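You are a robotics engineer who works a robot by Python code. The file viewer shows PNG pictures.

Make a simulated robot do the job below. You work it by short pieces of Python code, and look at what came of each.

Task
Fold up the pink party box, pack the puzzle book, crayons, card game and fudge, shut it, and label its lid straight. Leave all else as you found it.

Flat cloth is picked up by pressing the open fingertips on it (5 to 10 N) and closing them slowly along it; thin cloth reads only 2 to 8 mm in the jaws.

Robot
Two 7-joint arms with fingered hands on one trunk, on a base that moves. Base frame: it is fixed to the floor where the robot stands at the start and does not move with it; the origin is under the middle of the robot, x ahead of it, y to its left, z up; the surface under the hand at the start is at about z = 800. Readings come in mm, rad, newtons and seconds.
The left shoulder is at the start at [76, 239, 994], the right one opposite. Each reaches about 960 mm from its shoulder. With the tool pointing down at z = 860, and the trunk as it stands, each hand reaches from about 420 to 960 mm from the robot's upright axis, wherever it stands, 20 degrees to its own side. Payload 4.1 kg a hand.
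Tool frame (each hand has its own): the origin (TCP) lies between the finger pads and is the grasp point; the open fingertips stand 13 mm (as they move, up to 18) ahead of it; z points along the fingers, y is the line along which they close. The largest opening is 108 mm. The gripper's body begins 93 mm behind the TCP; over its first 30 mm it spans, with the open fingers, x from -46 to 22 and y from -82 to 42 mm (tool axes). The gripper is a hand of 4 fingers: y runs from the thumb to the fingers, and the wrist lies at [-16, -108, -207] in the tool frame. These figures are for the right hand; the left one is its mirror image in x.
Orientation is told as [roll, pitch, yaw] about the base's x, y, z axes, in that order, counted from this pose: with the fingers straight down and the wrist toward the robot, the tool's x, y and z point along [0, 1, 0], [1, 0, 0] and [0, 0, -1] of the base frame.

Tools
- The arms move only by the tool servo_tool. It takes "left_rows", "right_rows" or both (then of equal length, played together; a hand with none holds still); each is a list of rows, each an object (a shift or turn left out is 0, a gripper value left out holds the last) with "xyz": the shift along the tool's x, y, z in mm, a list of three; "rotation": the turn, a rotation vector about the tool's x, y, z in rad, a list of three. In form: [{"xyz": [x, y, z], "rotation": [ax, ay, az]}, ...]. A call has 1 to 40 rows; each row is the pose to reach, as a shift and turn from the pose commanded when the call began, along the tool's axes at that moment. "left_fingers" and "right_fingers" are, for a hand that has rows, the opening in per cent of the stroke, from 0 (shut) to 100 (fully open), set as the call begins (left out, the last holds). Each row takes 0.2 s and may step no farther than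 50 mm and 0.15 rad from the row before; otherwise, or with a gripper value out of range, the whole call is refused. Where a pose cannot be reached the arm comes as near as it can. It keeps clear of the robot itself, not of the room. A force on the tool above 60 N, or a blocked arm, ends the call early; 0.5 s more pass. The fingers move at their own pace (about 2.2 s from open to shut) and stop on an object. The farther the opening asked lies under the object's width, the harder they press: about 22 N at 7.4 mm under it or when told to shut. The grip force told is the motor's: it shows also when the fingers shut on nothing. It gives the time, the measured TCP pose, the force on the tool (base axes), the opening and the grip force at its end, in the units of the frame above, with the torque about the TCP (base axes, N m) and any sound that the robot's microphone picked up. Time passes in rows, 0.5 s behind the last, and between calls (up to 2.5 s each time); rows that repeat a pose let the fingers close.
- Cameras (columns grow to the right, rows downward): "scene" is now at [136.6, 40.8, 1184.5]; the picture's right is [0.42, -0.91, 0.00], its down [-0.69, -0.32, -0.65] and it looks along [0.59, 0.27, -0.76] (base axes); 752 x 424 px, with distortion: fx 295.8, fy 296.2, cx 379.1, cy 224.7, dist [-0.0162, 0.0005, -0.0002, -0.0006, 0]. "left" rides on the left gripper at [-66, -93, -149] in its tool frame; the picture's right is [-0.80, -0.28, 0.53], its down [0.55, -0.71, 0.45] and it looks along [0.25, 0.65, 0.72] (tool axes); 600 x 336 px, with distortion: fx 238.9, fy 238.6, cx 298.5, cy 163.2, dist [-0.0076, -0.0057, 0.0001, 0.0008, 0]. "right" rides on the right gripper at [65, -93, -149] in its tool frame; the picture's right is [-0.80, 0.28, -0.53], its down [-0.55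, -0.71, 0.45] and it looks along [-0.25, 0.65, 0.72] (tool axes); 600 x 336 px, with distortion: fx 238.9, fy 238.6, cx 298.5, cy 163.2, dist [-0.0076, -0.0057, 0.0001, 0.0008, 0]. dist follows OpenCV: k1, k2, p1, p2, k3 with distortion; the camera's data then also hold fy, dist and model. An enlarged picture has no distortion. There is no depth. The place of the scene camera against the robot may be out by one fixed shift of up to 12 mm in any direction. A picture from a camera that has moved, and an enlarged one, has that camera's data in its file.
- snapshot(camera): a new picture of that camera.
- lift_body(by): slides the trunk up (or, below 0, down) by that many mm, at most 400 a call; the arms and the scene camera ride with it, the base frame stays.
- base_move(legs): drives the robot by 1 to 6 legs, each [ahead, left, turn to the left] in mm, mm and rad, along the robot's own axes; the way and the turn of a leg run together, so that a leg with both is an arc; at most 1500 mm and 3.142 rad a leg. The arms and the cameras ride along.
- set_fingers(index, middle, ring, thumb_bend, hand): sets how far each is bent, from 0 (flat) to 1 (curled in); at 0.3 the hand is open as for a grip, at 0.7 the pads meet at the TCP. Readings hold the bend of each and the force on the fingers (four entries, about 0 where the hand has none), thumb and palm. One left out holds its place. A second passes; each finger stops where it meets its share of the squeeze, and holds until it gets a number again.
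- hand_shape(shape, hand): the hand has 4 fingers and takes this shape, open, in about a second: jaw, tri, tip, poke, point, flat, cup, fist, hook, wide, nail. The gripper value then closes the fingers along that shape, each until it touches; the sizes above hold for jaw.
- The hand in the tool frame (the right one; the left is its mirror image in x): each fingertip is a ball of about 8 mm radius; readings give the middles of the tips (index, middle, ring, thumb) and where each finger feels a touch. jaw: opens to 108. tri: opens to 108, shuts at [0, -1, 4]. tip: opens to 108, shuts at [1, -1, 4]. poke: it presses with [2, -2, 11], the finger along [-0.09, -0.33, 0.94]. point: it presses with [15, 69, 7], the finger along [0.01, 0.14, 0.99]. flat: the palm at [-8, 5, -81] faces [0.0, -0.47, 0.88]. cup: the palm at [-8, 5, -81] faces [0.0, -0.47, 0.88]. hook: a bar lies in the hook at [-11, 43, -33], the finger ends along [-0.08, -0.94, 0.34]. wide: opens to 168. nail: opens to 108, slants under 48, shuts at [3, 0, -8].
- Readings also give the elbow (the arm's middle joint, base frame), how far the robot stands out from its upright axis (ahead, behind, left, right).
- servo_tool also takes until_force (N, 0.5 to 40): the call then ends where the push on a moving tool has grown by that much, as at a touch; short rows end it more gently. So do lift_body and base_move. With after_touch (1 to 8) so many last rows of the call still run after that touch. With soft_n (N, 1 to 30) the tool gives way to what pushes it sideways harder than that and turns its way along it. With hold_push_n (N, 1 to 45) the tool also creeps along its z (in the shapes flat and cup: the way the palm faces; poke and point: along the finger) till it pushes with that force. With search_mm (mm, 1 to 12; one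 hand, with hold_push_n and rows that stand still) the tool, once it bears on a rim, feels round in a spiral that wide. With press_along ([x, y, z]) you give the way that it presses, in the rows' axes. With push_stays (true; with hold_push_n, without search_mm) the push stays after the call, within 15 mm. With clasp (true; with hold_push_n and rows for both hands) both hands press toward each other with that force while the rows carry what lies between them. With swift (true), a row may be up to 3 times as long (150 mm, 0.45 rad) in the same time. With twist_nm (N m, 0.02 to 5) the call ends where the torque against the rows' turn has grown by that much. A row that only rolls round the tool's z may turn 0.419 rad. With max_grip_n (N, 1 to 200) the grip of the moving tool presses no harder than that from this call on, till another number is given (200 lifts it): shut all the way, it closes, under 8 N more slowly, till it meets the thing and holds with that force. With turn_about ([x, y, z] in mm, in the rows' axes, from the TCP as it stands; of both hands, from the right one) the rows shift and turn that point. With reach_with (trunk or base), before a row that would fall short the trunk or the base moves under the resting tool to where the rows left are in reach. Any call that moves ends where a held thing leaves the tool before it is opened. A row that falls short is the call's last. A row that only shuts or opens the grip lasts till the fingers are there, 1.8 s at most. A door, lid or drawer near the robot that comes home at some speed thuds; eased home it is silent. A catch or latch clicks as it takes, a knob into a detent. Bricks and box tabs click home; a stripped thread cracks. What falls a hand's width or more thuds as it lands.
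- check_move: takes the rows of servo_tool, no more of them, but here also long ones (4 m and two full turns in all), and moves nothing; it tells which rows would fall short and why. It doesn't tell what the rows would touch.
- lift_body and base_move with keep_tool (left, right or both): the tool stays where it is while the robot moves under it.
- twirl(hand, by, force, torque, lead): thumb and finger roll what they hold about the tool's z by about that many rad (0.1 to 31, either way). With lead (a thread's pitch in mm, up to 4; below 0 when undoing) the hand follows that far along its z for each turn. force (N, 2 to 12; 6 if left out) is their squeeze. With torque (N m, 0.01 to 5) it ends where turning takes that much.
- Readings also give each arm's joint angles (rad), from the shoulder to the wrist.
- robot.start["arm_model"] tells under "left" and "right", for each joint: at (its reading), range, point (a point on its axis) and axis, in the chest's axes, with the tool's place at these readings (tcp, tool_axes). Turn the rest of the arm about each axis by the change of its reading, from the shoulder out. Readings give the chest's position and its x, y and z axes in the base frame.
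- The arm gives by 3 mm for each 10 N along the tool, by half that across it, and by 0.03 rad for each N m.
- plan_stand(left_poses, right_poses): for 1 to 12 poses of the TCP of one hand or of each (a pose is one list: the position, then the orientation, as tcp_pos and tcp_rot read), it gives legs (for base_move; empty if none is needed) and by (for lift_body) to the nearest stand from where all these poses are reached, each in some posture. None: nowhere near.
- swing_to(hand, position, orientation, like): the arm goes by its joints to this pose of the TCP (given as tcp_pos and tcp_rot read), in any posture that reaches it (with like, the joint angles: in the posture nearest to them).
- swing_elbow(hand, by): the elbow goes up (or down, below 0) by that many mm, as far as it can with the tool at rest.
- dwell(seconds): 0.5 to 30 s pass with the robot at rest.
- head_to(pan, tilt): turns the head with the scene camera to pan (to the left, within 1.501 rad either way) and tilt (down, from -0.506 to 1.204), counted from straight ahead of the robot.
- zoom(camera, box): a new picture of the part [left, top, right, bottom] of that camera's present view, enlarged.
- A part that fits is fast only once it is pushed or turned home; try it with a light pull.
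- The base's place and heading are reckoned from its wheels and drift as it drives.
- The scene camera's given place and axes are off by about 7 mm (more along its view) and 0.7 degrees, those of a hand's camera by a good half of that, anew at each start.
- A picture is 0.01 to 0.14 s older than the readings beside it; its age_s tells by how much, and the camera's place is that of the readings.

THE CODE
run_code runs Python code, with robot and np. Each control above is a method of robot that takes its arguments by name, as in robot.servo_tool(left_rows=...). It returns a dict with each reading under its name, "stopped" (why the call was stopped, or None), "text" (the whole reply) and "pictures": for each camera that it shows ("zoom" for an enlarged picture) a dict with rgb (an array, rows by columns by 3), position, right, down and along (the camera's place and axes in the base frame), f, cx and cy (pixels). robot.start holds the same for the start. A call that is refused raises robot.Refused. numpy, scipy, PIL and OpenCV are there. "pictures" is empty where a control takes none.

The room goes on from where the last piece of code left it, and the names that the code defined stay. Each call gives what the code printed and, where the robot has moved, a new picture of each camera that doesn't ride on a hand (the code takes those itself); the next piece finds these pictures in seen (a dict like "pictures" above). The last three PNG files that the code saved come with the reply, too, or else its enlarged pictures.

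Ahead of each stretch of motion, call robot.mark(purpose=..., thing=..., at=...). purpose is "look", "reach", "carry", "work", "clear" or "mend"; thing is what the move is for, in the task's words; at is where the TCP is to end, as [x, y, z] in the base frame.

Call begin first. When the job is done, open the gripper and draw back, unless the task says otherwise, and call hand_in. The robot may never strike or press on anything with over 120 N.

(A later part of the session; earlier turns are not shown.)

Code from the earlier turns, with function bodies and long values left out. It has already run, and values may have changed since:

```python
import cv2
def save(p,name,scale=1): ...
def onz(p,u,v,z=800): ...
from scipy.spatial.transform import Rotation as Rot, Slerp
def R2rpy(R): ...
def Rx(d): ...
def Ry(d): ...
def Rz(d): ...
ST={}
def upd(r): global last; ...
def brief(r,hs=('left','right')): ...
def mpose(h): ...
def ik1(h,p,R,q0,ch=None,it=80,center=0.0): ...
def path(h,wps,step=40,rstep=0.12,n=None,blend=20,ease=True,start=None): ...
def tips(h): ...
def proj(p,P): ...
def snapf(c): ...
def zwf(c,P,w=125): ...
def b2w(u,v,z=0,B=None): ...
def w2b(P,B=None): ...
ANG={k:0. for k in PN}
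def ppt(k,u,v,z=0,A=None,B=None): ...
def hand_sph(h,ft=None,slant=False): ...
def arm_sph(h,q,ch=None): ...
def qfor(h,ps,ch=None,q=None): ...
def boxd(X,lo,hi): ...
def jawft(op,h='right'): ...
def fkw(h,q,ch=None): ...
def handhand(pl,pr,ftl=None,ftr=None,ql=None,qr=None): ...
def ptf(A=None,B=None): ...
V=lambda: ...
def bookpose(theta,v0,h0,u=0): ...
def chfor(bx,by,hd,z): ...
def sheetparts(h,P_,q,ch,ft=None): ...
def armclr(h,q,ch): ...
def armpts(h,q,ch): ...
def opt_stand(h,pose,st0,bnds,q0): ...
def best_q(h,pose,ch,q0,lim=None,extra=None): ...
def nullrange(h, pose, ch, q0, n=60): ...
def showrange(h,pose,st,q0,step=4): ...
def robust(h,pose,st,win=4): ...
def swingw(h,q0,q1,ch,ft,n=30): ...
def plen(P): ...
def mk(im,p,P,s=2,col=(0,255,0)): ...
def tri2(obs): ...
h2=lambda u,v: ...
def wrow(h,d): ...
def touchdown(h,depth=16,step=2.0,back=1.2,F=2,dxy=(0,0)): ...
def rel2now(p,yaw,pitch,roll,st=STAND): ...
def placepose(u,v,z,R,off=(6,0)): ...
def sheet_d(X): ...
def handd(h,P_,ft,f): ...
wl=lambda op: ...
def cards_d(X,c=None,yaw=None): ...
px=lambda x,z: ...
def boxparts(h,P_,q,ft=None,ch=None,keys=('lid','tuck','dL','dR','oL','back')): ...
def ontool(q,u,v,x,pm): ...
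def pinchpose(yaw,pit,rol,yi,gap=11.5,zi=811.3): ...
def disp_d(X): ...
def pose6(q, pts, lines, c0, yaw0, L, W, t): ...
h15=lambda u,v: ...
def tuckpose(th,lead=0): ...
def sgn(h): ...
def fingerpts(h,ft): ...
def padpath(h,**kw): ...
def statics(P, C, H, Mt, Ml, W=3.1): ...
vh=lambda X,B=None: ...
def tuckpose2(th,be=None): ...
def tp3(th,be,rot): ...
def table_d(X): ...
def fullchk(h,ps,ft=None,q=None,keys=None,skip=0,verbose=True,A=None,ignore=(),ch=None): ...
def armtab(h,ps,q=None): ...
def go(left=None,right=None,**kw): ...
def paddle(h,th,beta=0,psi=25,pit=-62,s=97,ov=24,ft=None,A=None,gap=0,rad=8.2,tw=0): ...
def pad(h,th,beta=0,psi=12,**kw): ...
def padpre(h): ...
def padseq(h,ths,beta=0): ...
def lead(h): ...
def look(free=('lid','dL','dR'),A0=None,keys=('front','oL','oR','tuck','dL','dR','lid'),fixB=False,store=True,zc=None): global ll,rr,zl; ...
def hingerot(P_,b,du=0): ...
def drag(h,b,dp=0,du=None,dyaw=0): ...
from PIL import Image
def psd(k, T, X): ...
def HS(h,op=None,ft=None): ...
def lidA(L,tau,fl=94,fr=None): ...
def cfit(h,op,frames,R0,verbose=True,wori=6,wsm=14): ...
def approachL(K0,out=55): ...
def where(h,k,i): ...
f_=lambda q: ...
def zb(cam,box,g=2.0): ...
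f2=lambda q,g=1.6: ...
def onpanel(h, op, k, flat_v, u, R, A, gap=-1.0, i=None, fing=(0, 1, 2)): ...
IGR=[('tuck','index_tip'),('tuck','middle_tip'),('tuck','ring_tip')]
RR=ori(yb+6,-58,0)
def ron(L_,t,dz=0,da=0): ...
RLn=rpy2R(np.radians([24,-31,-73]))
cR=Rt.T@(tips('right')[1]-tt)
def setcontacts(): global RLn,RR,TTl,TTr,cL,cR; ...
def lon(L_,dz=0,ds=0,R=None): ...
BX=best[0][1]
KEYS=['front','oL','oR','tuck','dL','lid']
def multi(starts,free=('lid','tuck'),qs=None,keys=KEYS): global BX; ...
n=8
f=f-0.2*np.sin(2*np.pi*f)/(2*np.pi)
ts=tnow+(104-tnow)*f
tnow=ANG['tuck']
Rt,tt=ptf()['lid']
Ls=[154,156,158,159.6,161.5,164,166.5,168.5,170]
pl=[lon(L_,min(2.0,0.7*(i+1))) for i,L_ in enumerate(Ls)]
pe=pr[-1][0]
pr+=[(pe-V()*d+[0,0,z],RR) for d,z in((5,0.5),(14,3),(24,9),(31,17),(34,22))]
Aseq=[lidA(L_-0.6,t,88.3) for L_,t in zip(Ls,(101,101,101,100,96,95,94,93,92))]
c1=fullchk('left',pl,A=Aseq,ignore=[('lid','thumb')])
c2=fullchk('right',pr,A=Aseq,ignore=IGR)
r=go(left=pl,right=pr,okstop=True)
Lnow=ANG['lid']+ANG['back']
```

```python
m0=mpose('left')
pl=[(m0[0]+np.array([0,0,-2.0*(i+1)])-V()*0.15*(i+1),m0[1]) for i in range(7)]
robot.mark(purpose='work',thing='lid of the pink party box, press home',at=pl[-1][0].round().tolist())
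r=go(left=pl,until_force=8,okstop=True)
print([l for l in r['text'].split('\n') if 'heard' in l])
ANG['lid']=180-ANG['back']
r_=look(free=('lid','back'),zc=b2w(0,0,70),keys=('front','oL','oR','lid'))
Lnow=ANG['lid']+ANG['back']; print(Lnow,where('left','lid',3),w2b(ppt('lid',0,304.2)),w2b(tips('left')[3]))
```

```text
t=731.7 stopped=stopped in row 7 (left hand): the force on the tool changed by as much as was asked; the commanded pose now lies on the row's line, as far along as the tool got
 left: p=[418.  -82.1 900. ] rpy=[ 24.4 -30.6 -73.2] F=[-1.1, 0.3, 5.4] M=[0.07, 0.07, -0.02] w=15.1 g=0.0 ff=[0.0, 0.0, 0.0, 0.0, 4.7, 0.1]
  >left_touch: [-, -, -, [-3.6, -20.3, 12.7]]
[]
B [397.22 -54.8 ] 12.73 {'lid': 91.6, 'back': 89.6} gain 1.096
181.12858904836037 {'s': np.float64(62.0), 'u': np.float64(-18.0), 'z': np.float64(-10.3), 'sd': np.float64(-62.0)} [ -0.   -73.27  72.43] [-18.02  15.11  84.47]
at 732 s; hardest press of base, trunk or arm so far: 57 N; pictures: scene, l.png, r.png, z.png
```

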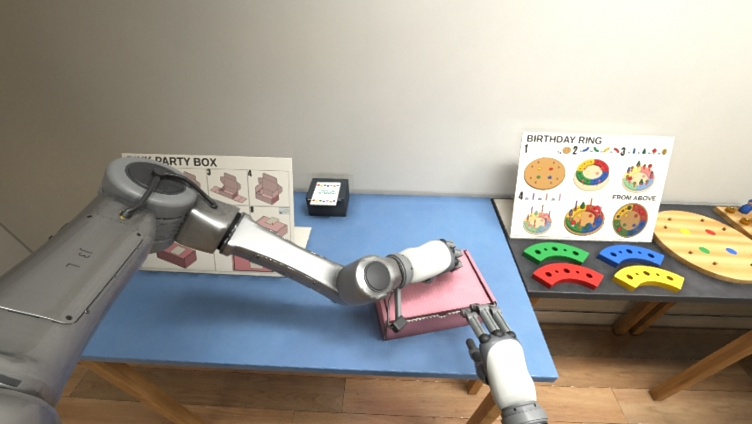

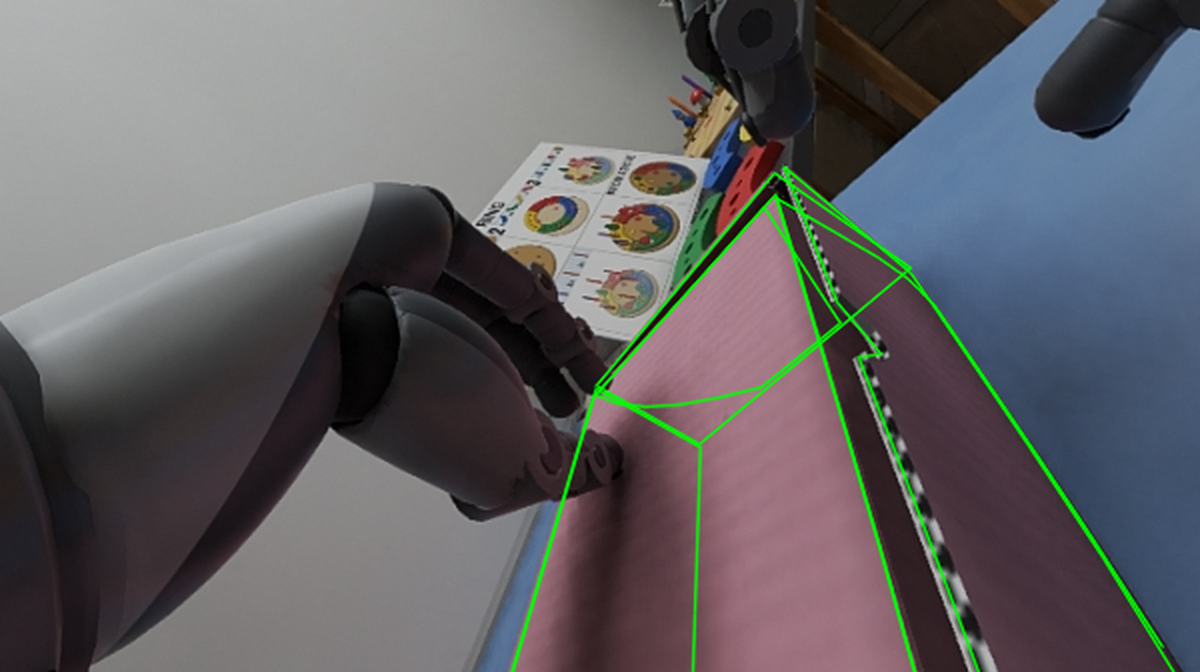

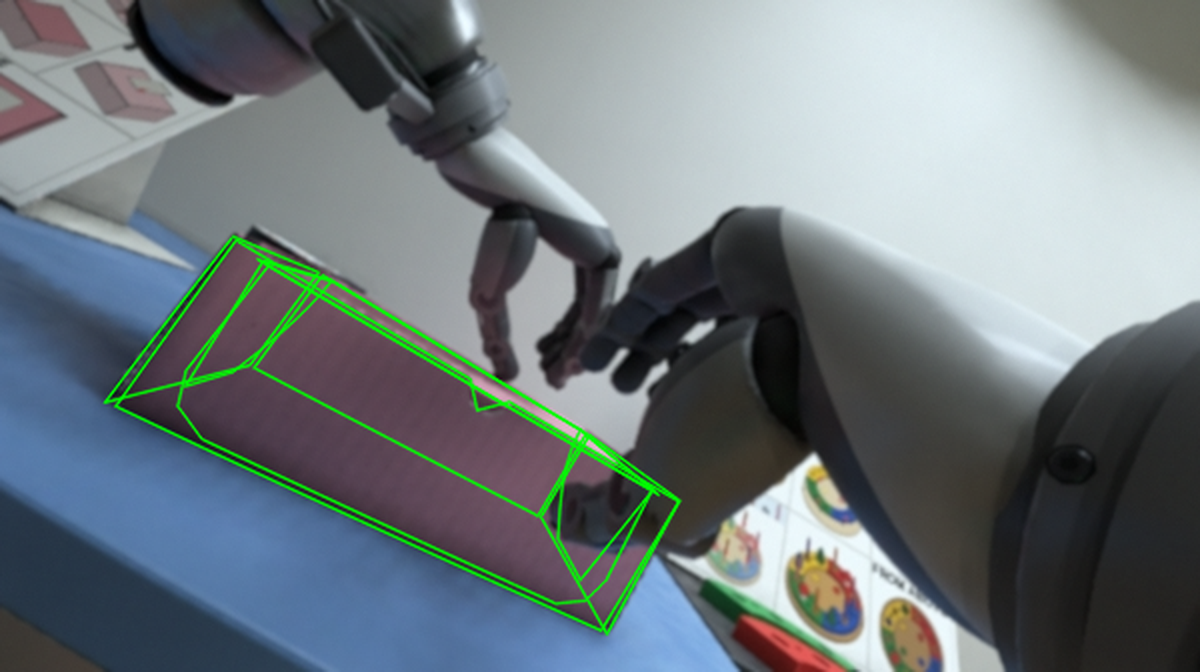

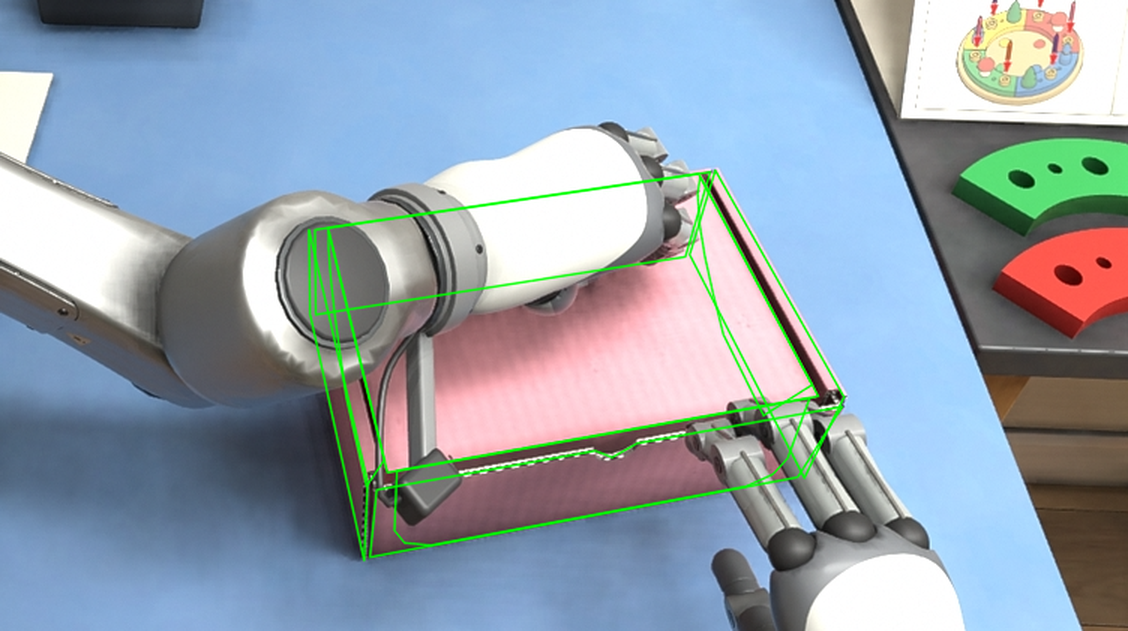

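```python
yb=np.degrees(BX[2]); ANG['tuck']=90; ANG['dL']=ANG['dR']=89; ANG['front']=86
Ff=np.array([[0,-1,0],[0,0,-1],[1,0,0.]]).T
def flip(yaw,tilt=0,roll=0): return Rz(yaw)@Ry(tilt)@Rx(roll)@Ff
for h,yw,ty in(('left',16,216),('left',22,222),('right',14,218),('right',22,226)):
    G=(np.array([681,ty,876.]),flip(yw)); Pp=(b2w(-22+(ty-235),-46,100),flip(yw+1+yb,13))
    for nm_,P_ in(('pick',G),('place',Pp)):
        sols=[]
        for seed in([0.8,0.6,-1.5,1.5,-0.9,-1.2,-1.3],[1.3,0.5,-1.2,1.2,-0.5,-1.0,-1.3],[0.5,0.4,-0.8,1.5,-0.3,-1.0,-1.0],[1.3,0.8,-1.8,1.5,-0.5,-1.2,-1.5]):
            q,e,pts,mg=ik1(h,*P_,seed,it=200)
            if e<0.01: sols.append((q,pts[3],mg))
        print(h,yw,nm_,len(sols))
        for q,el,mg in sols[:4]:
            print('   el',el.round(),end=''); fullchk(h,[P_],ft=jawft(20 if nm_=='pick' else 0,h),q=q)
```

```text
left 16 pick 4
   el [ 238.  370. 1027.]   left 1 err 0.0 mg 0.81 [(9, 'room', 'ring_tip', 0), (28, 'oL', 'fore', 0), (30, 'back', 'fore', 0), (31, 'table', 'middle', 0), (33, 'iL', 'fore', 0)] q [ 0.97  0.44 -1.22  1.23  0.13 -1.14 -1.58]
   el [ 239.  370. 1027.]   left 1 err 0.0 mg 0.81 [(9, 'room', 'ring_tip', 0), (28, 'oL', 'fore', 0), (30, 'back', 'fore', 0), (31, 'table', 'middle', 0), (33, 'iL', 'fore', 0)] q [ 0.97  0.44 -1.23  1.23  0.13 -1.14 -1.58]
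   el [ 229.  361. 1007.]   left 1 err 0.0 mg 0.77 [(9, 'room', 'ring_tip', 0), (24, 'oL', 'fore', 0), (27, 'back', 'fore', 0), (30, 'iL', 'fore', 0), (31, 'table', 'middle', 0)] q [ 0.91  0.39 -1.11  1.21  0.07 -1.15 -1.67]
   el [ 262.  380. 1077.]   left 1 err 0.001 mg 0.87 [(9, 'room', 'ring_tip', 0), (31, 'table', 'middle', 0), (38, 'oL', 'fore', 0), (41, 'back', 'fore', 0), (44, 'iL', 'fore', 0)] q [ 1.11  0.5  -1.51  1.26  0.27 -1.1  -1.37]
left 16 place 1
   el [ 257.  129. 1108.]   left 1 err 0.0 mg 0.07 [(2, 'front', 'middle', 0), (4, 'lid', 'index', 0), (5, 'tuck', 'index', 0), (24, 'dR', 'ring', 0), (24, 'iR', 'ring', 0)] q [ 1.37 -0.12 -1.59  1.56  0.84 -1.91 -0.69]
left 22 pick 4
   el [ 240.  349. 1020.]   left 1 err 0.001 mg 0.75 [(6, 'room', 'ring_tip', 0), (19, 'oL', 'fore', 0), (21, 'back', 'fore', 0), (23, 'iL', 'fore', 0), (25, 'dL', 'fore', 0)] q [ 0.96  0.38 -1.17  1.15  0.11 -1.21 -1.56]
   el [ 241.  350. 1023.]   left 1 err 0.0 mg 0.75 [(6, 'room', 'ring_tip', 0), (19, 'oL', 'fore', 0), (21, 'back', 'fore', 0), (24, 'iL', 'fore', 0), (25, 'lid', 'fore', 0)] q [ 0.97  0.38 -1.2   1.16  0.12 -1.21 -1.54]
   el [ 233.  341. 1006.]   left 1 err 0.0 mg 0.72 [(6, 'room', 'ring_tip', 0), (17, 'oL', 'fore', 0), (19, 'back', 'fore', 0), (21, 'iL', 'fore', 0), (23, 'dL', 'fore', 0)] q [ 0.93  0.34 -1.09  1.14  0.05 -1.22 -1.62]
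   el [ 263.  362. 1069.]   left 1 err 0.001 mg 0.8 [(6, 'room', 'ring_tip', 0), (27, 'oL', 'fore', 0), (29, 'back', 'fore', 0), (31, 'table', 'middle', 0), (32, 'iL', 'fore', 0)] q [ 1.11  0.45 -1.47  1.2   0.29 -1.18 -1.35]
left 22 place 1
   el [ 257.  119. 1124.]   left 1 err 0.0 mg 0.08 [(2, 'front', 'middle', 0), (4, 'lid', 'index', 0), (5, 'tuck', 'index', 0), (24, 'iR', 'ring', 0), (25, 'dR', 'ring', 0)] q [ 1.42 -0.13 -1.6   1.52  0.94 -1.9  -0.59]
right 14 pick 4
   el [ 251.  -62. 1052.]   right 1 err 0.0 mg 0.3 [(9, 'room', 'index_tip', 0), (31, 'table', 'middle', 0), (49, 'oL', 'fore', 0), (52, 'iL', 'fore', 0), (55, 'dL', 'fore', 0)] q [ 1.18 -0.07 -1.39  0.68  0.27 -0.75 -1.77]
   el [ 253.  -63. 1055.]   right 1 err 0.0 mg 0.31 [(9, 'room', 'index_tip', 0), (31, 'table', 'middle', 0), (49, 'oL', 'fore', 0), (53, 'iL', 'fore', 0), (55, 'dL', 'fore', 0)] q [ 1.19 -0.06 -1.42  0.69  0.29 -0.75 -1.75]
   el [ 246.  -58. 1046.]   right 1 err 0.0 mg 0.28 [(9, 'room', 'index_tip', 0), (31, 'table', 'middle', 0), (49, 'oL', 'fore', 0), (51, 'iL', 'fore', 0), (54, 'dL', 'fore', 0)] q [ 1.16 -0.09 -1.31  0.67  0.23 -0.75 -1.82]
   el [ 264.  -67. 1074.]   right 1 err 0.0 mg 0.34 [(9, 'room', 'index_tip', 0), (31, 'table', 'middle', 0), (51, 'oL', 'fore', 0), (54, 'iL', 'fore', 0), (55, 'back', 'fore', 0)] q [ 1.26 -0.04 -1.61  0.72  0.41 -0.72 -1.63]
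right 14 place 4
   el [ 140. -500. 1116.]   right 1 err 0.001 mg 0.01 [(3, 'front', 'index', 0), (4, 'lid', 'index', 0), (5, 'tuck', 'ring', 0), (44, 'dR', 'index', 0), (45, 'iR', 'index', 0)] q [ 0.83  1.15 -1.54  2.47  0.13 -1.1  -1.74]
   el [ 130. -501. 1099.]   right 1 err 0.0 mg 0.01 [(3, 'front', 'index', 0), (4, 'lid', 'index', 0), (5, 'tuck', 'ring', 0), (44, 'dR', 'index', 0), (45, 'iR', 'index', 0)] q [ 0.76  1.14 -1.46  2.48  0.16 -1.13 -1.81]
   el [ 106. -498. 1059.]   right 1 err 0.0 mg 0.0 [(3, 'front', 'index', 0), (4, 'lid', 'index', 0), (5, 'tuck', 'ring', 0), (44, 'dR', 'index', 0), (45, 'iR', 'index', 0)] q [ 0.6   1.08 -1.26  2.48  0.21 -1.19 -1.95]
   el [ 172. -489. 1170.]   right 1 err 0.001 mg 0.03 [(3, 'front', 'index', 0), (4, 'lid', 'index', 0), (5, 'tuck', 'ring', 0), (44, 'dR', 'index', 0), (45, 'iR', 'index', 0)] q [ 1.08  1.17 -1.84  2.46  0.04 -1.03 -1.53]
right 22 pick 4
   el [ 265.  -86. 1061.]   right 1 err 0.0 mg 0.38 [(9, 'room', 'index_tip', 0), (31, 'table', 'middle', 0), (41, 'oL', 'fore', 0), (44, 'iL', 'fore', 0), (45, 'back', 'fore', 0)] q [ 1.21  0.   -1.48  0.77  0.36 -0.64 -1.82]
   el [ 265.  -86. 1062.]   right 1 err 0.0 mg 0.38 [(9, 'room', 'index_tip', 0), (31, 'table', 'middle', 0), (41, 'oL', 'fore', 0), (44, 'iL', 'fore', 0), (45, 'back', 'fore', 0)] q [ 1.21  0.   -1.49  0.77  0.36 -0.64 -1.82]
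   el [ 258.  -83. 1050.]   right 1 err 0.0 mg 0.36 [(9, 'room', 'index_tip', 0), (31, 'table', 'middle', 0), (42, 'oL', 'fore', 0), (44, 'iL', 'fore', 0), (47, 'back', 'fore', 0)] q [ 1.17 -0.01 -1.38  0.75  0.31 -0.66 -1.9 ]
   el [ 275.  -87. 1083.]   right 1 err 0.0 mg 0.4 [(9, 'room', 'index_tip', 0), (31, 'table', 'middle', 0), (39, 'oL', 'fore', 0), (41, 'back', 'fore', 0), (43, 'iL', 'fore', 0)] q [ 1.28  0.03 -1.67  0.79  0.44 -0.6  -1.66]
right 22 place 4
   el [ 143. -506. 1147.]   right 1 err 0.0 mg 0.03 [(3, 'front', 'ring', 0), (4, 'lid', 'index', 0), (5, 'tuck', 'ring', 0), (45, 'dR', 'index', 0), (45, 'iR', 'index', 0)] q [ 0.92  1.21 -1.64  2.45  0.13 -0.93 -1.8 ]
   el [ 131. -509. 1126.]   right 1 err 0.0 mg 0.02 [(3, 'front', 'ring', 0), (4, 'lid', 'index', 0), (5, 'tuck', 'ring', 0), (45, 'dR', 'index', 0), (45, 'iR', 'index', 0)] q [ 0.82  1.19 -1.52  2.46  0.18 -0.96 -1.89]
   el [ 109. -509. 1089.]   right 1 err 0.001 mg 0.01 [(3, 'front', 'ring', 0), (4, 'lid', 'index', 0), (5, 'tuck', 'ring', 0), (45, 'dR', 'index', 0), (45, 'iR', 'index', 0)] q [ 0.66  1.15 -1.32  2.47  0.25 -1.03 -2.03]
   el [ 169. -494. 1191.]   right 1 err 0.002 mg 0.05 [(3, 'front', 'ring', 0), (4, 'lid', 'index', 0), (5, 'tuck', 'ring', 0), (45, 'dR', 'index', 0), (45, 'iR', 'index', 0)] q [ 1.14  1.21 -1.91  2.43  0.02 -0.87 -1.6 ]
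at 732 s; hardest press of base, trunk or arm so far: 57 N; pictures: none, as the robot has not moved
```

```python
def sheet_only(X):
    o=np.array([455,270,801.]); e1=np.array([14,426,0.]); L1=np.linalg.norm(e1); e1/=L1; e2=np.array([146,-4,275.]); e2-=e1*(e1@e2); L2=np.linalg.norm(e2); e2/=L2; n=np.cross(e1,e2)
    return boxd((X-o)@np.array([e1,e2,n]).T,[0,0,-3],[L1,L2,8])
def shclear(h,P_,ft,q):
    S=[(P_[0]+P_[1]@a,r,n) for a,r,n in hand_sph(h,ft)]+arm_sph(h,q); d=sheet_only(np.array([s[0] for s in S]))-np.array([s[1] for s in S]); return round(d.min()),S[d.argmin()][2]
qs_=np.array([1.0,0.45,-1.3,1.25,0.15,-1.1,-1.5])
for yw,ty in((6,214),(9,216),(12,218),(15,220),(12,224)):
    G=(np.array([681,ty,876.]),flip(yw)); out=[]
    for b in(0,25,50):
        P_=(G[0]-G[1][:,2]*b,G[1]); q=ik1('left',*P_,qs_)[0]; out.append(shclear('left',P_,jawft(22,'left'),q))
    print(yw,ty,out,(G[0]+jawft(0,'left')@G[1].T)[:,:2].round().tolist())
YW=12; G=(np.array([681,219,876.]),flip(YW)); PRE=(G[0]-G[1][:,2]*48,G[1])
q0=np.array(ST['left_joint angles']); q1=ik1('left',*PRE,qs_)[0]; print(q0,q1.round(2))
def jpath(h,q0,q1,n,lift,ph=(0.12,0.92),P0=None,P1=None):
    out=[]; F0=fkw(h,q0); F1=fkw(h,q1); P0=P0 or mpose(h)
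    for i in range(1,n+1):
        t=i/n; s=np.clip((t-ph[0]*0.3)/(1-ph[0]*0.3),0,1); s=s-0.6*np.sin(2*np.pi*s)/(2*np.pi)
        p,R,_=fkw(h,q0+(q1-q0)*s); p=p+(P0[0]-F0[0])*(1-s)+(P1[0]-F1[0])*s+np.array([0,0,lift*np.sin(np.pi*t**0.7)])
        dR=Rot.from_rotvec(Rot.from_matrix(P0[1]@F0[1].T).as_rotvec()*(1-s)+Rot.from_matrix(P1[1]@F1[1].T).as_rotvec()*s).as_matrix()
        out.append((p,dR@R))
    return out
pl=jpath('left',q0,q1,36,45,P1=PRE)
st=[(np.linalg.norm(b[0]-a[0]),np.linalg.norm(cv2.Rodrigues(a[1].T@b[1])[0])) for a,b in zip([mpose('left')]+pl[:-1],pl)]; print(np.max(st,0))
fullchk('left',pl,ft=jawft(22,'left'),skip=2)
print([p[0].round().tolist() for p in pl[::3]]); print([k[0].round(2).tolist() for k in qfor('left',pl)[::5]])
print(min(handhand(p,mpose('right'),jawft(22,'left'),None)[0] for p in pl))
```

```text
6 214 [(0, 'cam'), (22, 'cam'), (45, 'cam')] [[684.0, 223.0], [686.0, 204.0], [684.0, 186.0], [684.0, 215.0]]
9 216 [(4, 'cam'), (26, 'cam'), (48, 'cam')] [[684.0, 226.0], [687.0, 207.0], [685.0, 188.0], [684.0, 217.0]]
12 218 [(8, 'cam'), (30, 'cam'), (52, 'cam')] [[683.0, 228.0], [687.0, 209.0], [687.0, 191.0], [684.0, 220.0]]
15 220 [(13, 'cam'), (35, 'cam'), (57, 'cam')] [[683.0, 230.0], [687.0, 211.0], [688.0, 193.0], [684.0, 222.0]]
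12 224 [(6, 'cam'), (28, 'cam'), (50, 'cam')] [[683.0, 234.0], [687.0, 215.0], [687.0, 197.0], [684.0, 226.0]]
[ 1.38  0.56 -1.92  1.78 -0.61 -0.67  1.82] [ 0.94  0.55 -1.31  1.47  0.12 -1.2  -1.51]
[18.74  0.12]
   left 36 err 0.002 mg 0.0 [(22, 'room', 'middle_tip', 32), (25, 'lid', 'thumb_tip', 2), (31, 'table', 'middle', 35), (50, 'back', 'thumb_tip', 5), (60, 'oL', 'cam', 15)] q [ 1.7   0.4  -2.54  1.53  0.44 -0.83 -0.46]
[[418.0, -82.0, 911.0], [431.0, -78.0, 931.0], [451.0, -70.0, 944.0], [479.0, -56.0, 955.0], [515.0, -31.0, 964.0], [552.0, 6.0, 969.0], [585.0, 52.0, 969.0], [608.0, 98.0, 960.0], [622.0, 138.0, 945.0], [629.0, 168.0, 925.0], [633.0, 189.0, 905.0], [634.0, 202.0, 887.0]]
[[1.4, 0.57, -1.92, 1.81, -0.59, -0.66, 1.82], [1.5, 0.58, -1.97, 1.82, -0.53, -0.73, 1.72], [1.63, 0.55, -2.09, 1.79, -0.45, -0.84, 1.54], [1.78, 0.47, -2.3, 1.74, -0.27, -0.95, 1.24], [1.89, 0.36, -2.54, 1.67, -0.01, -0.94, 0.84], [1.81, 0.39, -2.54, 1.62, 0.22, -0.89, 0.2], [1.75, 0.4, -2.54, 1.57, 0.36, -0.85, -0.23], [1.7, 0.4, -2.54, 1.53, 0.44, -0.83, -0.46]]
78.1
at 732 s; hardest press of base, trunk or arm so far: 57 N; pictures: none, as the robot has not moved
```

```python
YW=15; G=(np.array([679,221,876.]),flip(YW)); PRE=(G[0]-G[1][:,2]*58+[0,0,14],G[1])
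m0=mpose('left'); UP=(m0[0]+np.array([14,22,72.]),m0[1])
pl=path('left',[(m0[0]+[0,0,22],m0[1]),UP],step=24,blend=15)
fullchk('left',pl,ft=jawft(22,'left'),skip=1)
qa=qfor('left',pl)[-1][0]
for seed in([1.0,0.45,-1.3,1.25,0.15,-1.1,-1.5],[1.15,0.55,-1.6,1.4,0.3,-1.1,-1.3]):
    q1,e,pts,mg=ik1('left',*PRE,seed); print(q1.round(2),pts[3].round())
    best={}
    for s in np.linspace(0,1,25):
        q=qa+(q1-qa)*s; p,R,_=fkw('left',q)
        S=[(p+R@a,r,n) for a,r,n in hand_sph('left',jawft(22,'left'))]+arm_sph('left',q); X=np.array([x[0] for x in S]); rr_=np.array([x[1] for x in S]); T=ptf()
        for k,d in dict(box=np.min([psd(k,T,X)[0] for k in('lid','oL','oR','back','front')],0)-rr_,sheet=sheet_only(X)-rr_,disp=disp_d(X)-rr_,table=table_d(X)-rr_).items():
            if k not in best or d.min()<best[k][0]: best[k]=(round(d.min()),S[d.argmin()][2],round(s,2))
    print(best)
```

```text
   left 4 err 0.0 mg 0.59 [(38, 'lid', 'thumb_tip', 1), (63, 'back', 'thumb_tip', 1), (80, 'dR', 'index_tip', 1), (82, 'iR', 'index_tip', 1), (87, 'oR', 'index_tip', 1)] q [ 1.51  0.68 -1.9   1.89 -0.52 -0.6   1.82]
[ 0.95  0.54 -1.3   1.52  0.13 -1.3  -1.49] [ 229.  409. 1034.]
{'box': (46, 'fore', np.float64(1.0)), 'sheet': (66, 'palm', np.float64(1.0)), 'disp': (32, 'middle_tip', np.float64(0.96)), 'table': (45, 'middle', np.float64(1.0))}
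[ 1.15  0.61 -1.6   1.55  0.26 -1.25 -1.25] [ 259.  413. 1100.]
{'box': (59, 'fore', np.float64(1.0)), 'sheet': (66, 'palm', np.float64(1.0)), 'disp': (33, 'middle_tip', np.float64(1.0)), 'table': (45, 'middle', np.float64(1.0))}
at 732 s; hardest press of base, trunk or arm so far: 57 N; pictures: none, as the robot has not moved
```

```python
robot.mark(purpose='clear',thing='lid of the pink party box',at=UP[0].round().tolist())
r=go(left=pl,lf=22,okstop=True)
ANG['lid']=90.5
r_=look(free=('lid','back'),zc=b2w(0,0,70),keys=('front','oL','oR','lid'))
print(ANG['lid']+ANG['back'],w2b(ppt('lid',0,304.2)))
```

```text
t=732.9 stopped=None
 left: p=[433.1 -59.4 968.9] rpy=[ 24.3 -30.5 -73.1] F=[0.6, 0.7, -0.6] M=[0.0, -0.01, 0.01] w=23.0 g=0.2 ff=[0.0, 0.0, 0.1, 0.1, 0.0, 0.1]
B [398.32 -54.8 ] 12.72 {'lid': 91.2, 'back': 89.2} gain 1.063
180.42828457577554 [ -0.   -72.82  74.27]
at 733 s; hardest press of base, trunk or arm so far: 57 N; pictures: scene, l.png, r.png, z.png
```

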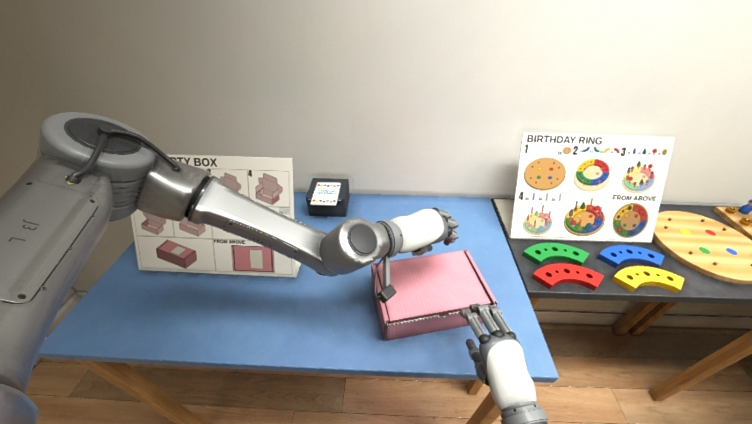

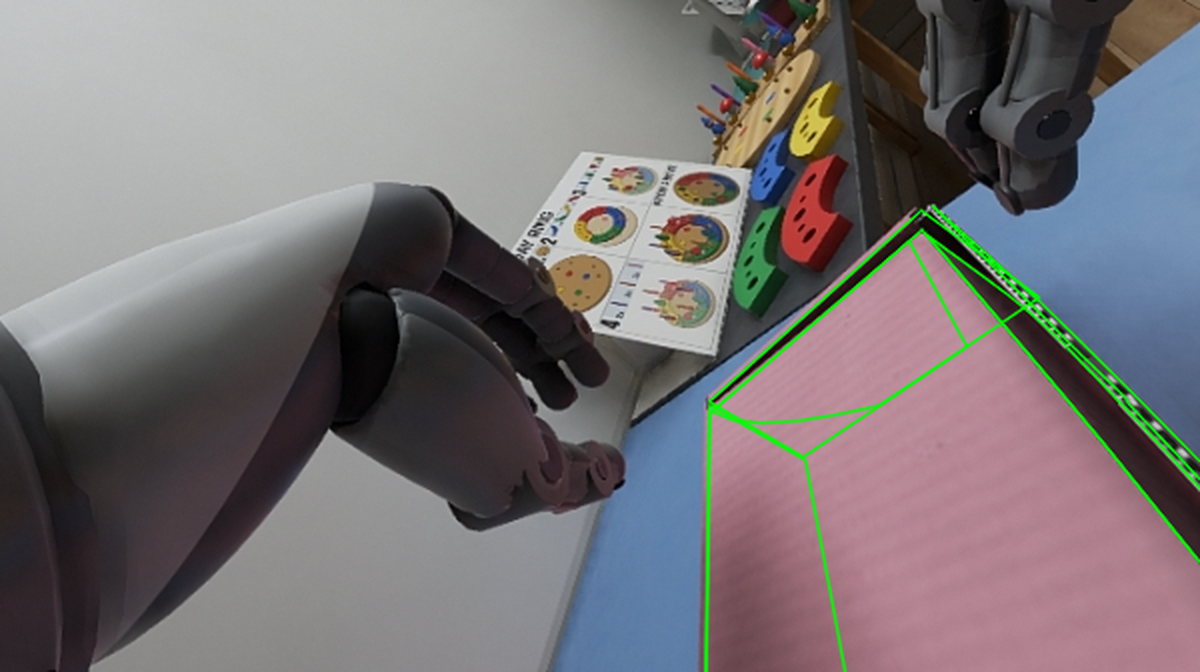

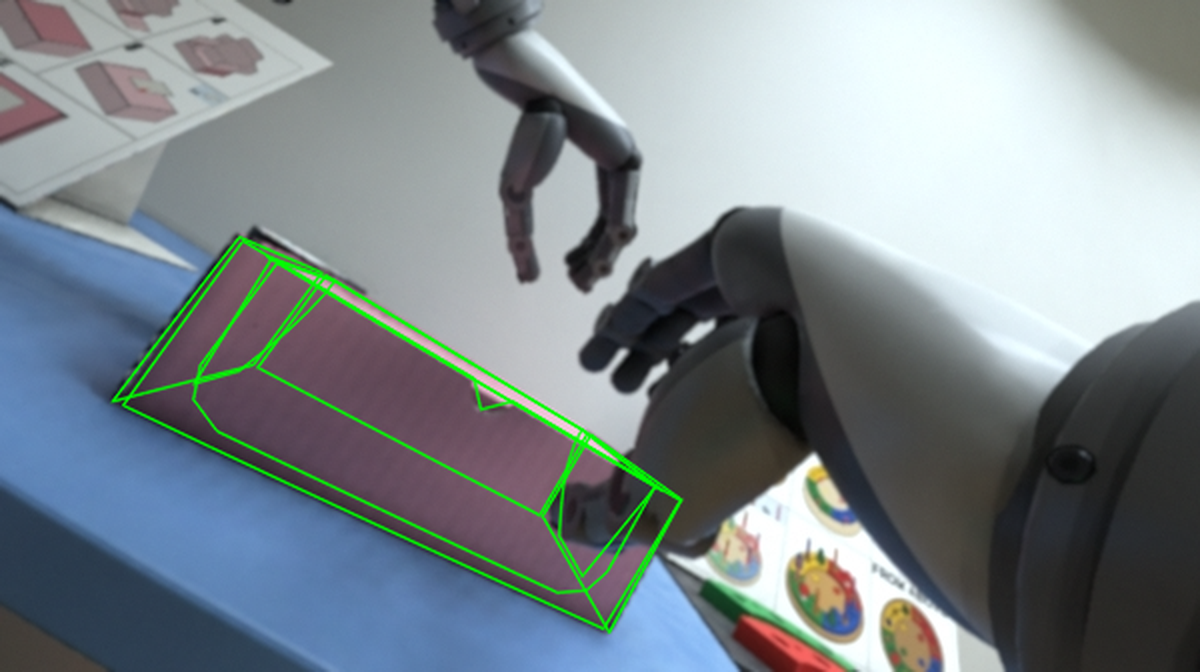

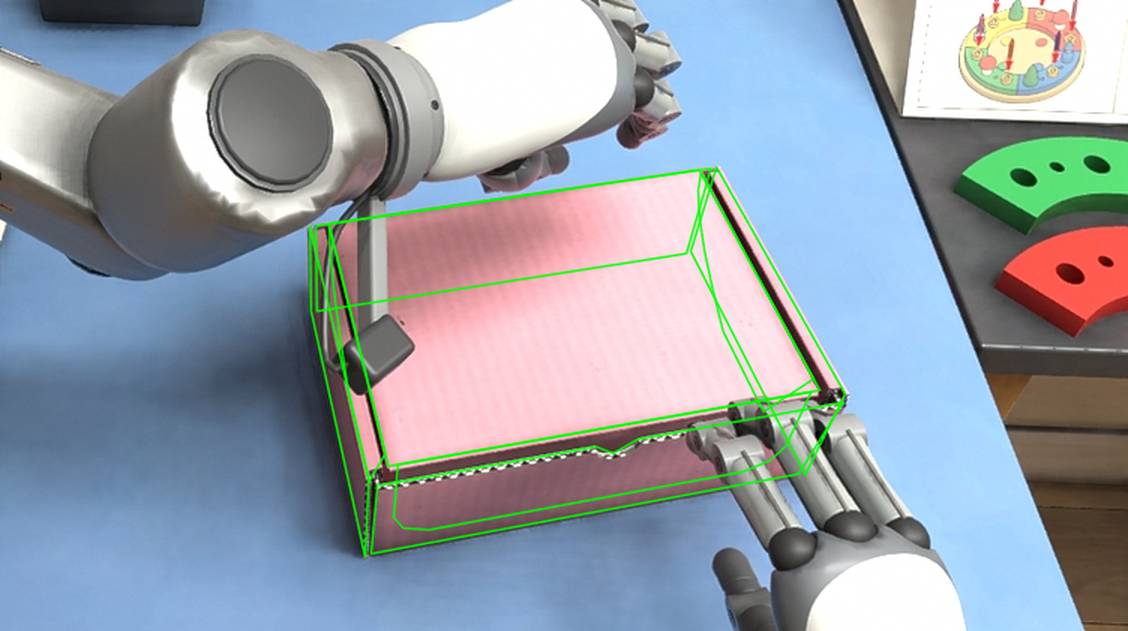

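```python
q1=ik1('left',*PRE,[1.15,0.55,-1.6,1.4,0.3,-1.1,-1.3])[0]
robot.mark(purpose='reach',thing='label',at=G[0].round().tolist())
r=upd(robot.swing_to(hand='left',position=PRE[0].tolist(),orientation=list(map(float,R2rpy(PRE[1]))),like=q1.tolist()))
brief(r,['left']); print(ST['left_joint angles'],ST['left_elbow'],PRE[0],np.degrees(cv2.Rodrigues(PRE[1].T@mpose('left')[1])[0].ravel()))
ll=snapf('left'); zl=zwf('scene',np.array([660,235,880.]),150); zh=zwf('left',np.array([715,235,876.]),110)
save(ll['rgb'],'l.png',2) if False else Image.fromarray(ll['rgb']).resize((1200,672)).save('l.png')
Image.fromarray(zl['rgb']).resize((1128,632)).save('z.png'); Image.fromarray(zh['rgb']).resize((1200,672)).save('zh.png')
```

```text
t=736.2 stopped=None
 left: p=[622.8 206.3 891.2] rpy=[  36.2   90.  -128.9] F=[0.2, 0.0, 0.2] M=[-0.01, 0.0, 0.0] w=23.0 g=0.2 ff=[0.1, 0.1, 0.1, 0.1, 0.0, 0.1]
[1.136, 0.604, -1.576, 1.557, 0.255, -1.26, -1.264] [251.1, 415.7, 1096.8] [622.98 205.99 890.  ] [0.01 0.13 0.01]
at 736 s; hardest press of base, trunk or arm so far: 57 N; pictures: scene, l.png, z.png, zh.png
```

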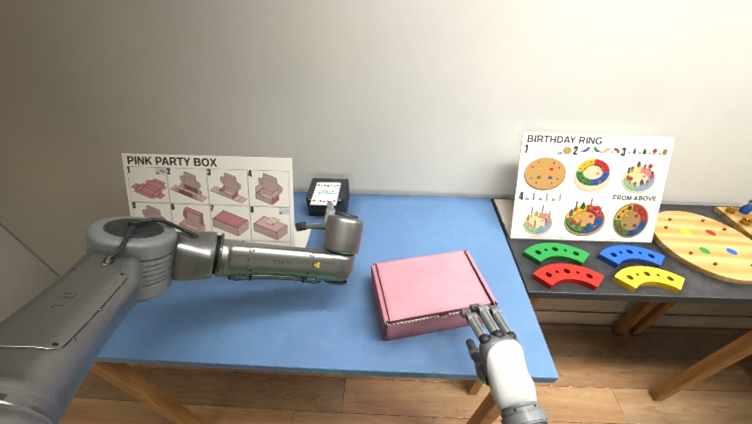

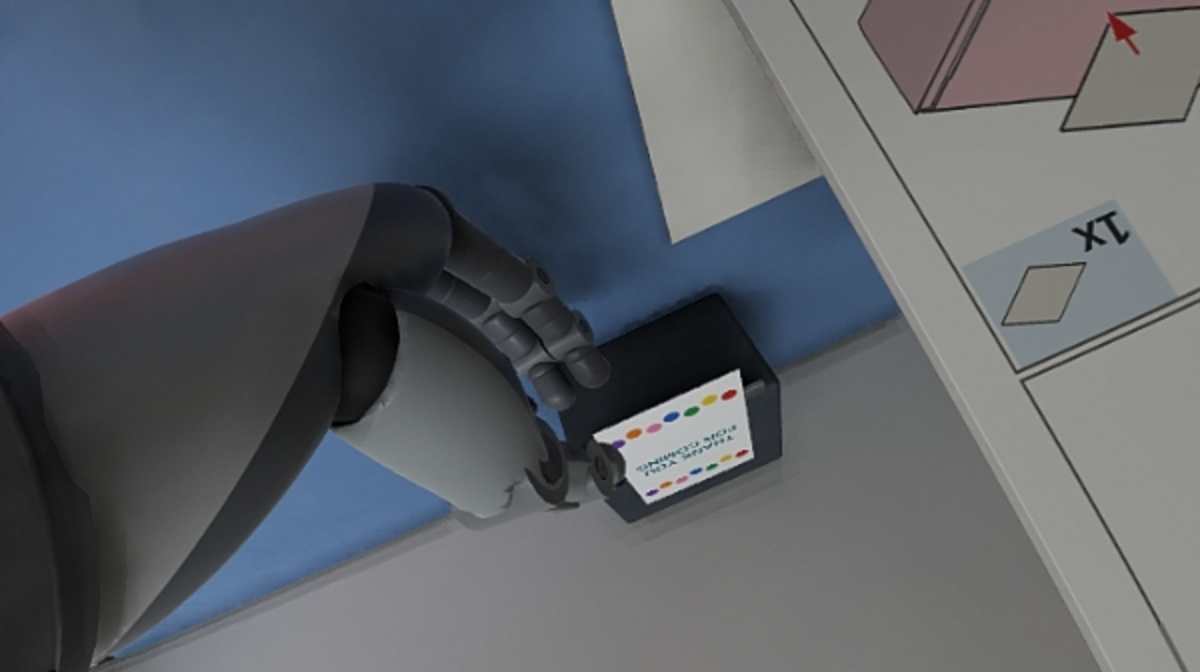

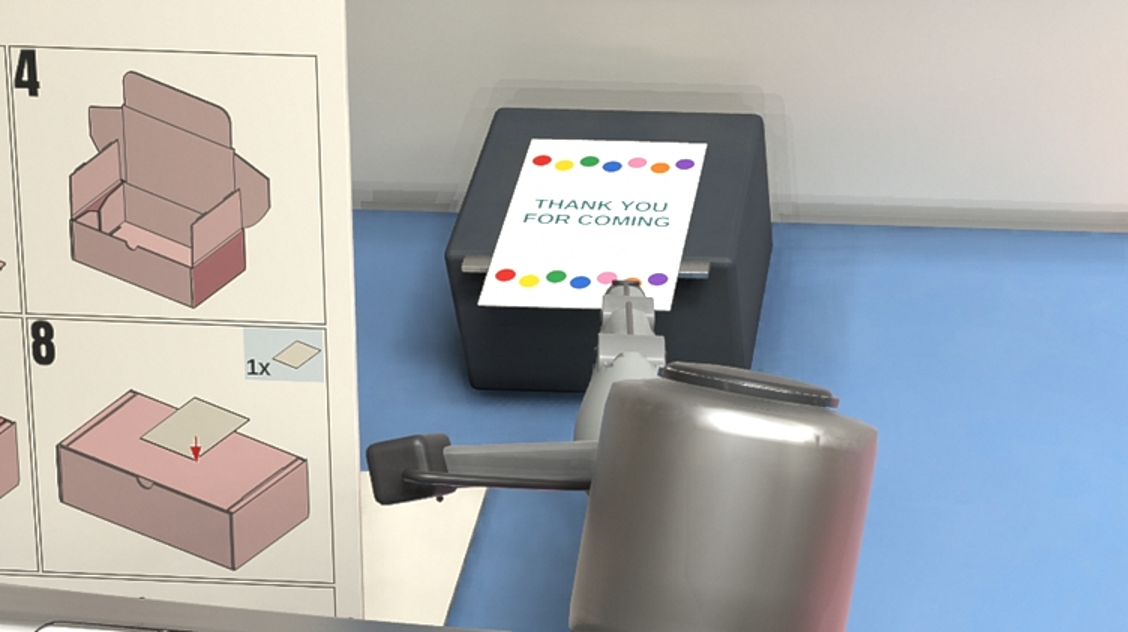

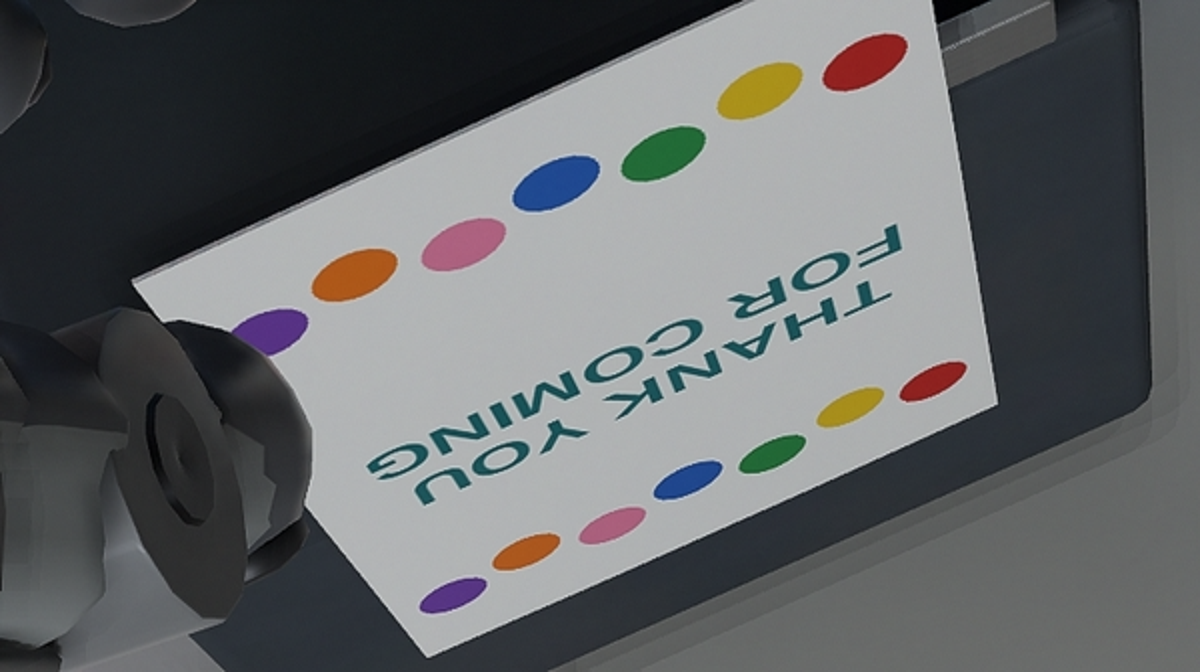

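```python
zh=zwf('left',np.array([712,238,876.]),135); zl=zwf('scene',np.array([720,235,876.]),130)
Image.fromarray(zl['rgb']).resize((1504,int(zl['rgb'].shape[0]*1504/zl['rgb'].shape[1]))).save('z.png'); Image.fromarray(zh['rgb']).resize((1200,int(zh['rgb'].shape[0]*1200/zh['rgb'].shape[1]))).save('zh.png'); print(zl['rgb'].shape,zh['rgb'].shape)
```

```text
(421, 752, 3) (332, 600, 3)
at 736 s; hardest press of base, trunk or arm so far: 57 N; pictures: z.png, zh.png
```

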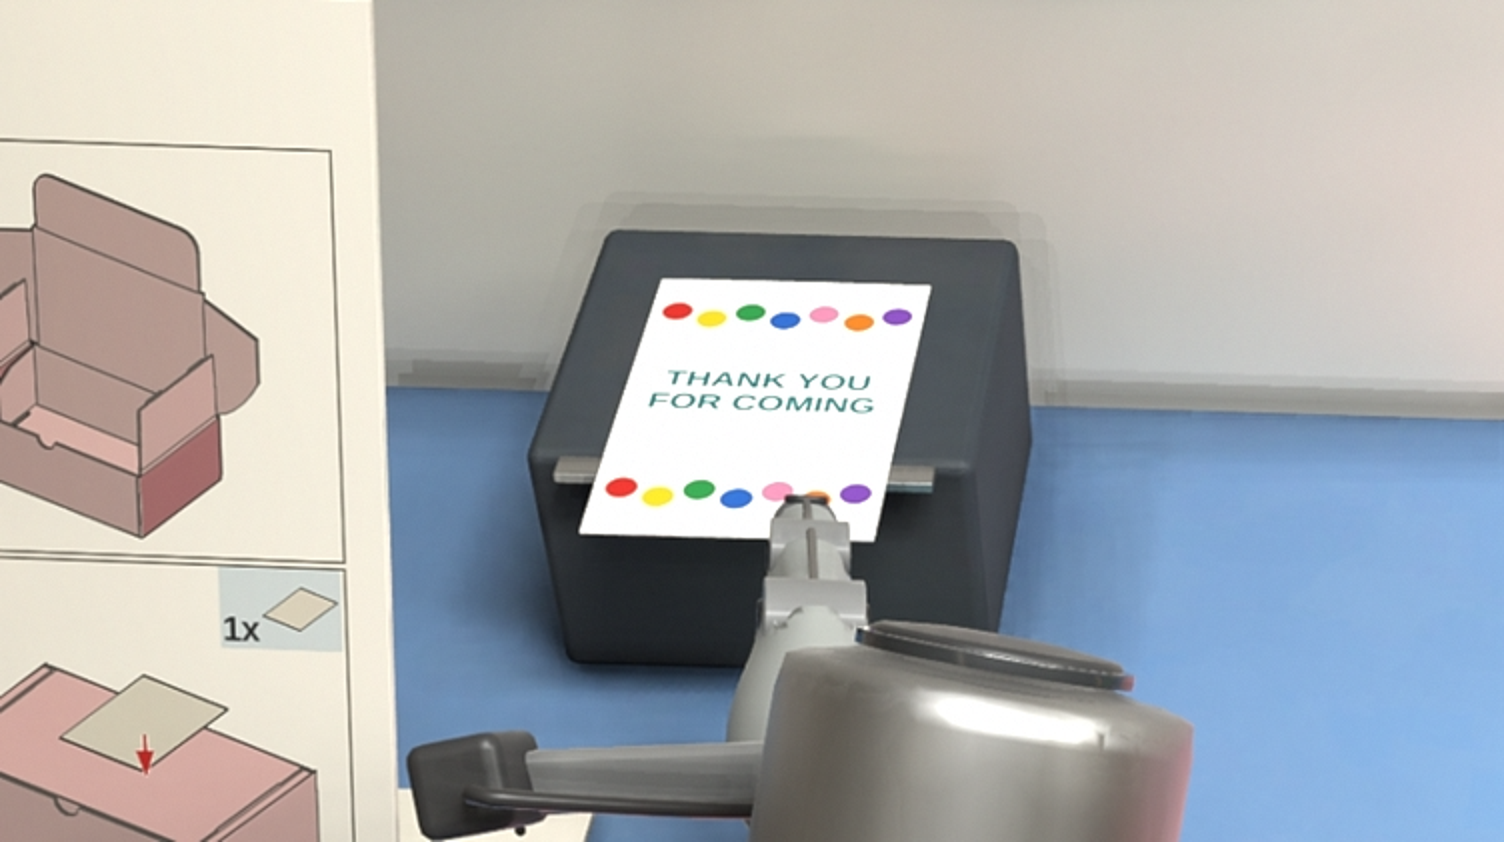

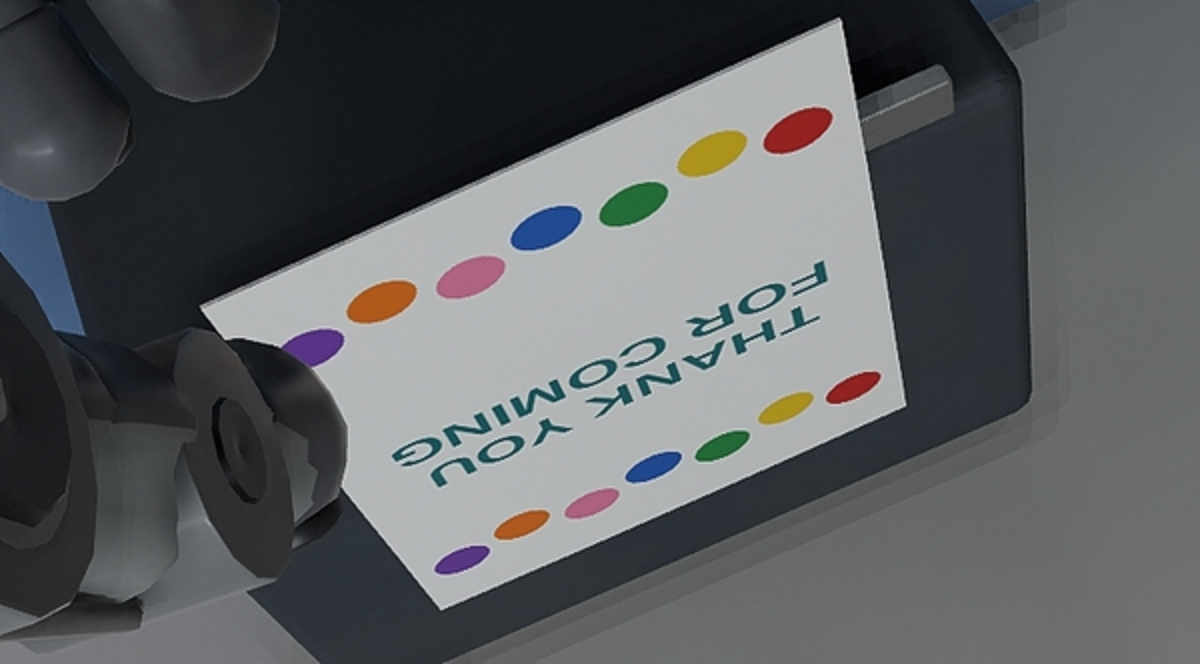

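```python
hc={'FL':(840.5,21),'FR':(201,308),'BR':(441.5,609.5),'BL':(905.5,405.5)}; sc_={'FL':(579.5,532),'FR':(874.5,540.5),'BR':(931,285.5),'BL':(661.5,279)}
f2_=lambda p:(p[0]/2-0.25,p[1]/2-0.25)
print(zh['position'],zl['position'])
for k in hc: X,e=tri2([(zh,*f2_(hc[k])),(zl,*f2_(sc_[k]))]); print(k,X.round(1),e)
for z in(872,874,876,878,880):
    A_={k:onz(zh,*f2_(hc[k]),z) for k in hc}; B_={k:onz(zl,*f2_(sc_[k]),z) for k in hc}
    d=lambda A,a,b:round(np.linalg.norm(A[a]-A[b]),1)
    print(z,'hand',A_['FL'][:2].round(1),A_['FR'][:2].round(1),d(A_,'FL','FR'),d(A_,'BL','BR'),d(A_,'FL','BL'),d(A_,'FR','BR'),'lip',onz(zh,*f2_((947,80)),z-0.5)[:2].round(1),'| scene',B_['FL'][:2].round(1),d(B_,'FL','FR'),d(B_,'BL','BR'),d(B_,'FL','BL'),d(B_,'FR','BR'))
# sheet edge in the hand picture vs model
o=np.array([455,270,801.]); e2=np.array([146,-4,275.])
im=ll['rgb'].copy(); im=cv2.resize(im,None,fx=2,fy=2)
for t in np.linspace(0.2,0.9,15):
    u,v=proj(ll,o+e2*t)[0]; cv2.circle(im,(int(u*2),int(v*2)),3,(0,255,0),-1)
    u,v=proj(ll,o+e2*t+[0,5,0])[0]; cv2.circle(im,(int(u*2),int(v*2)),3,(255,0,0),-1)
Image.fromarray(im).save('l.png')
```

```text
[466.18 235.55 986.48] [  -9.58   55.14 1419.34]
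FL [686.2 277.7 864.6] [array([-4.9,  0. ]), array([-2. , -0.9])]
FR [680.  197.6 868.2] [array([1.1, 0.9]), array([0.3, 0.6])]
BR [796.7 197.4 869. ] [array([-0.5, -0.2]), array([-0.2, -0.2])]
BL [797.5 275.8 868.9] [array([-3.6,  0. ]), array([-1.8, -0.7])]
872 hand [673.8 276.2] [672.5 198.8] 77.5 77.4 116.3 116.2 lip [698.3 287.9] | scene [676.3 273.6] 76.7 76.9 116.1 116.5
874 hand [670.1 275.5] [668.9 199.4] 76.1 76.0 114.3 114.1 lip [694.3 287. ] | scene [673.7 272.8] 76.5 76.6 115.6 116.1
876 hand [666.5 274.8] [665.2 200.1] 74.8 74.7 112.2 112.1 lip [690.2 286.1] | scene [671.2 272. ] 76.2 76.3 115.2 115.6
878 hand [662.9 274.1] [661.6 200.7] 73.4 73.3 110.2 110.1 lip [686.2 285.2] | scene [668.7 271.2] 75.9 76.0 114.8 115.2
880 hand [659.3 273.4] [658.  201.3] 72.1 72.0 108.2 108.1 lip [682.1 284.3] | scene [666.2 270.4] 75.6 75.8 114.4 114.8
at 736 s; hardest press of base, trunk or arm so far: 57 N; pictures: l.png
```

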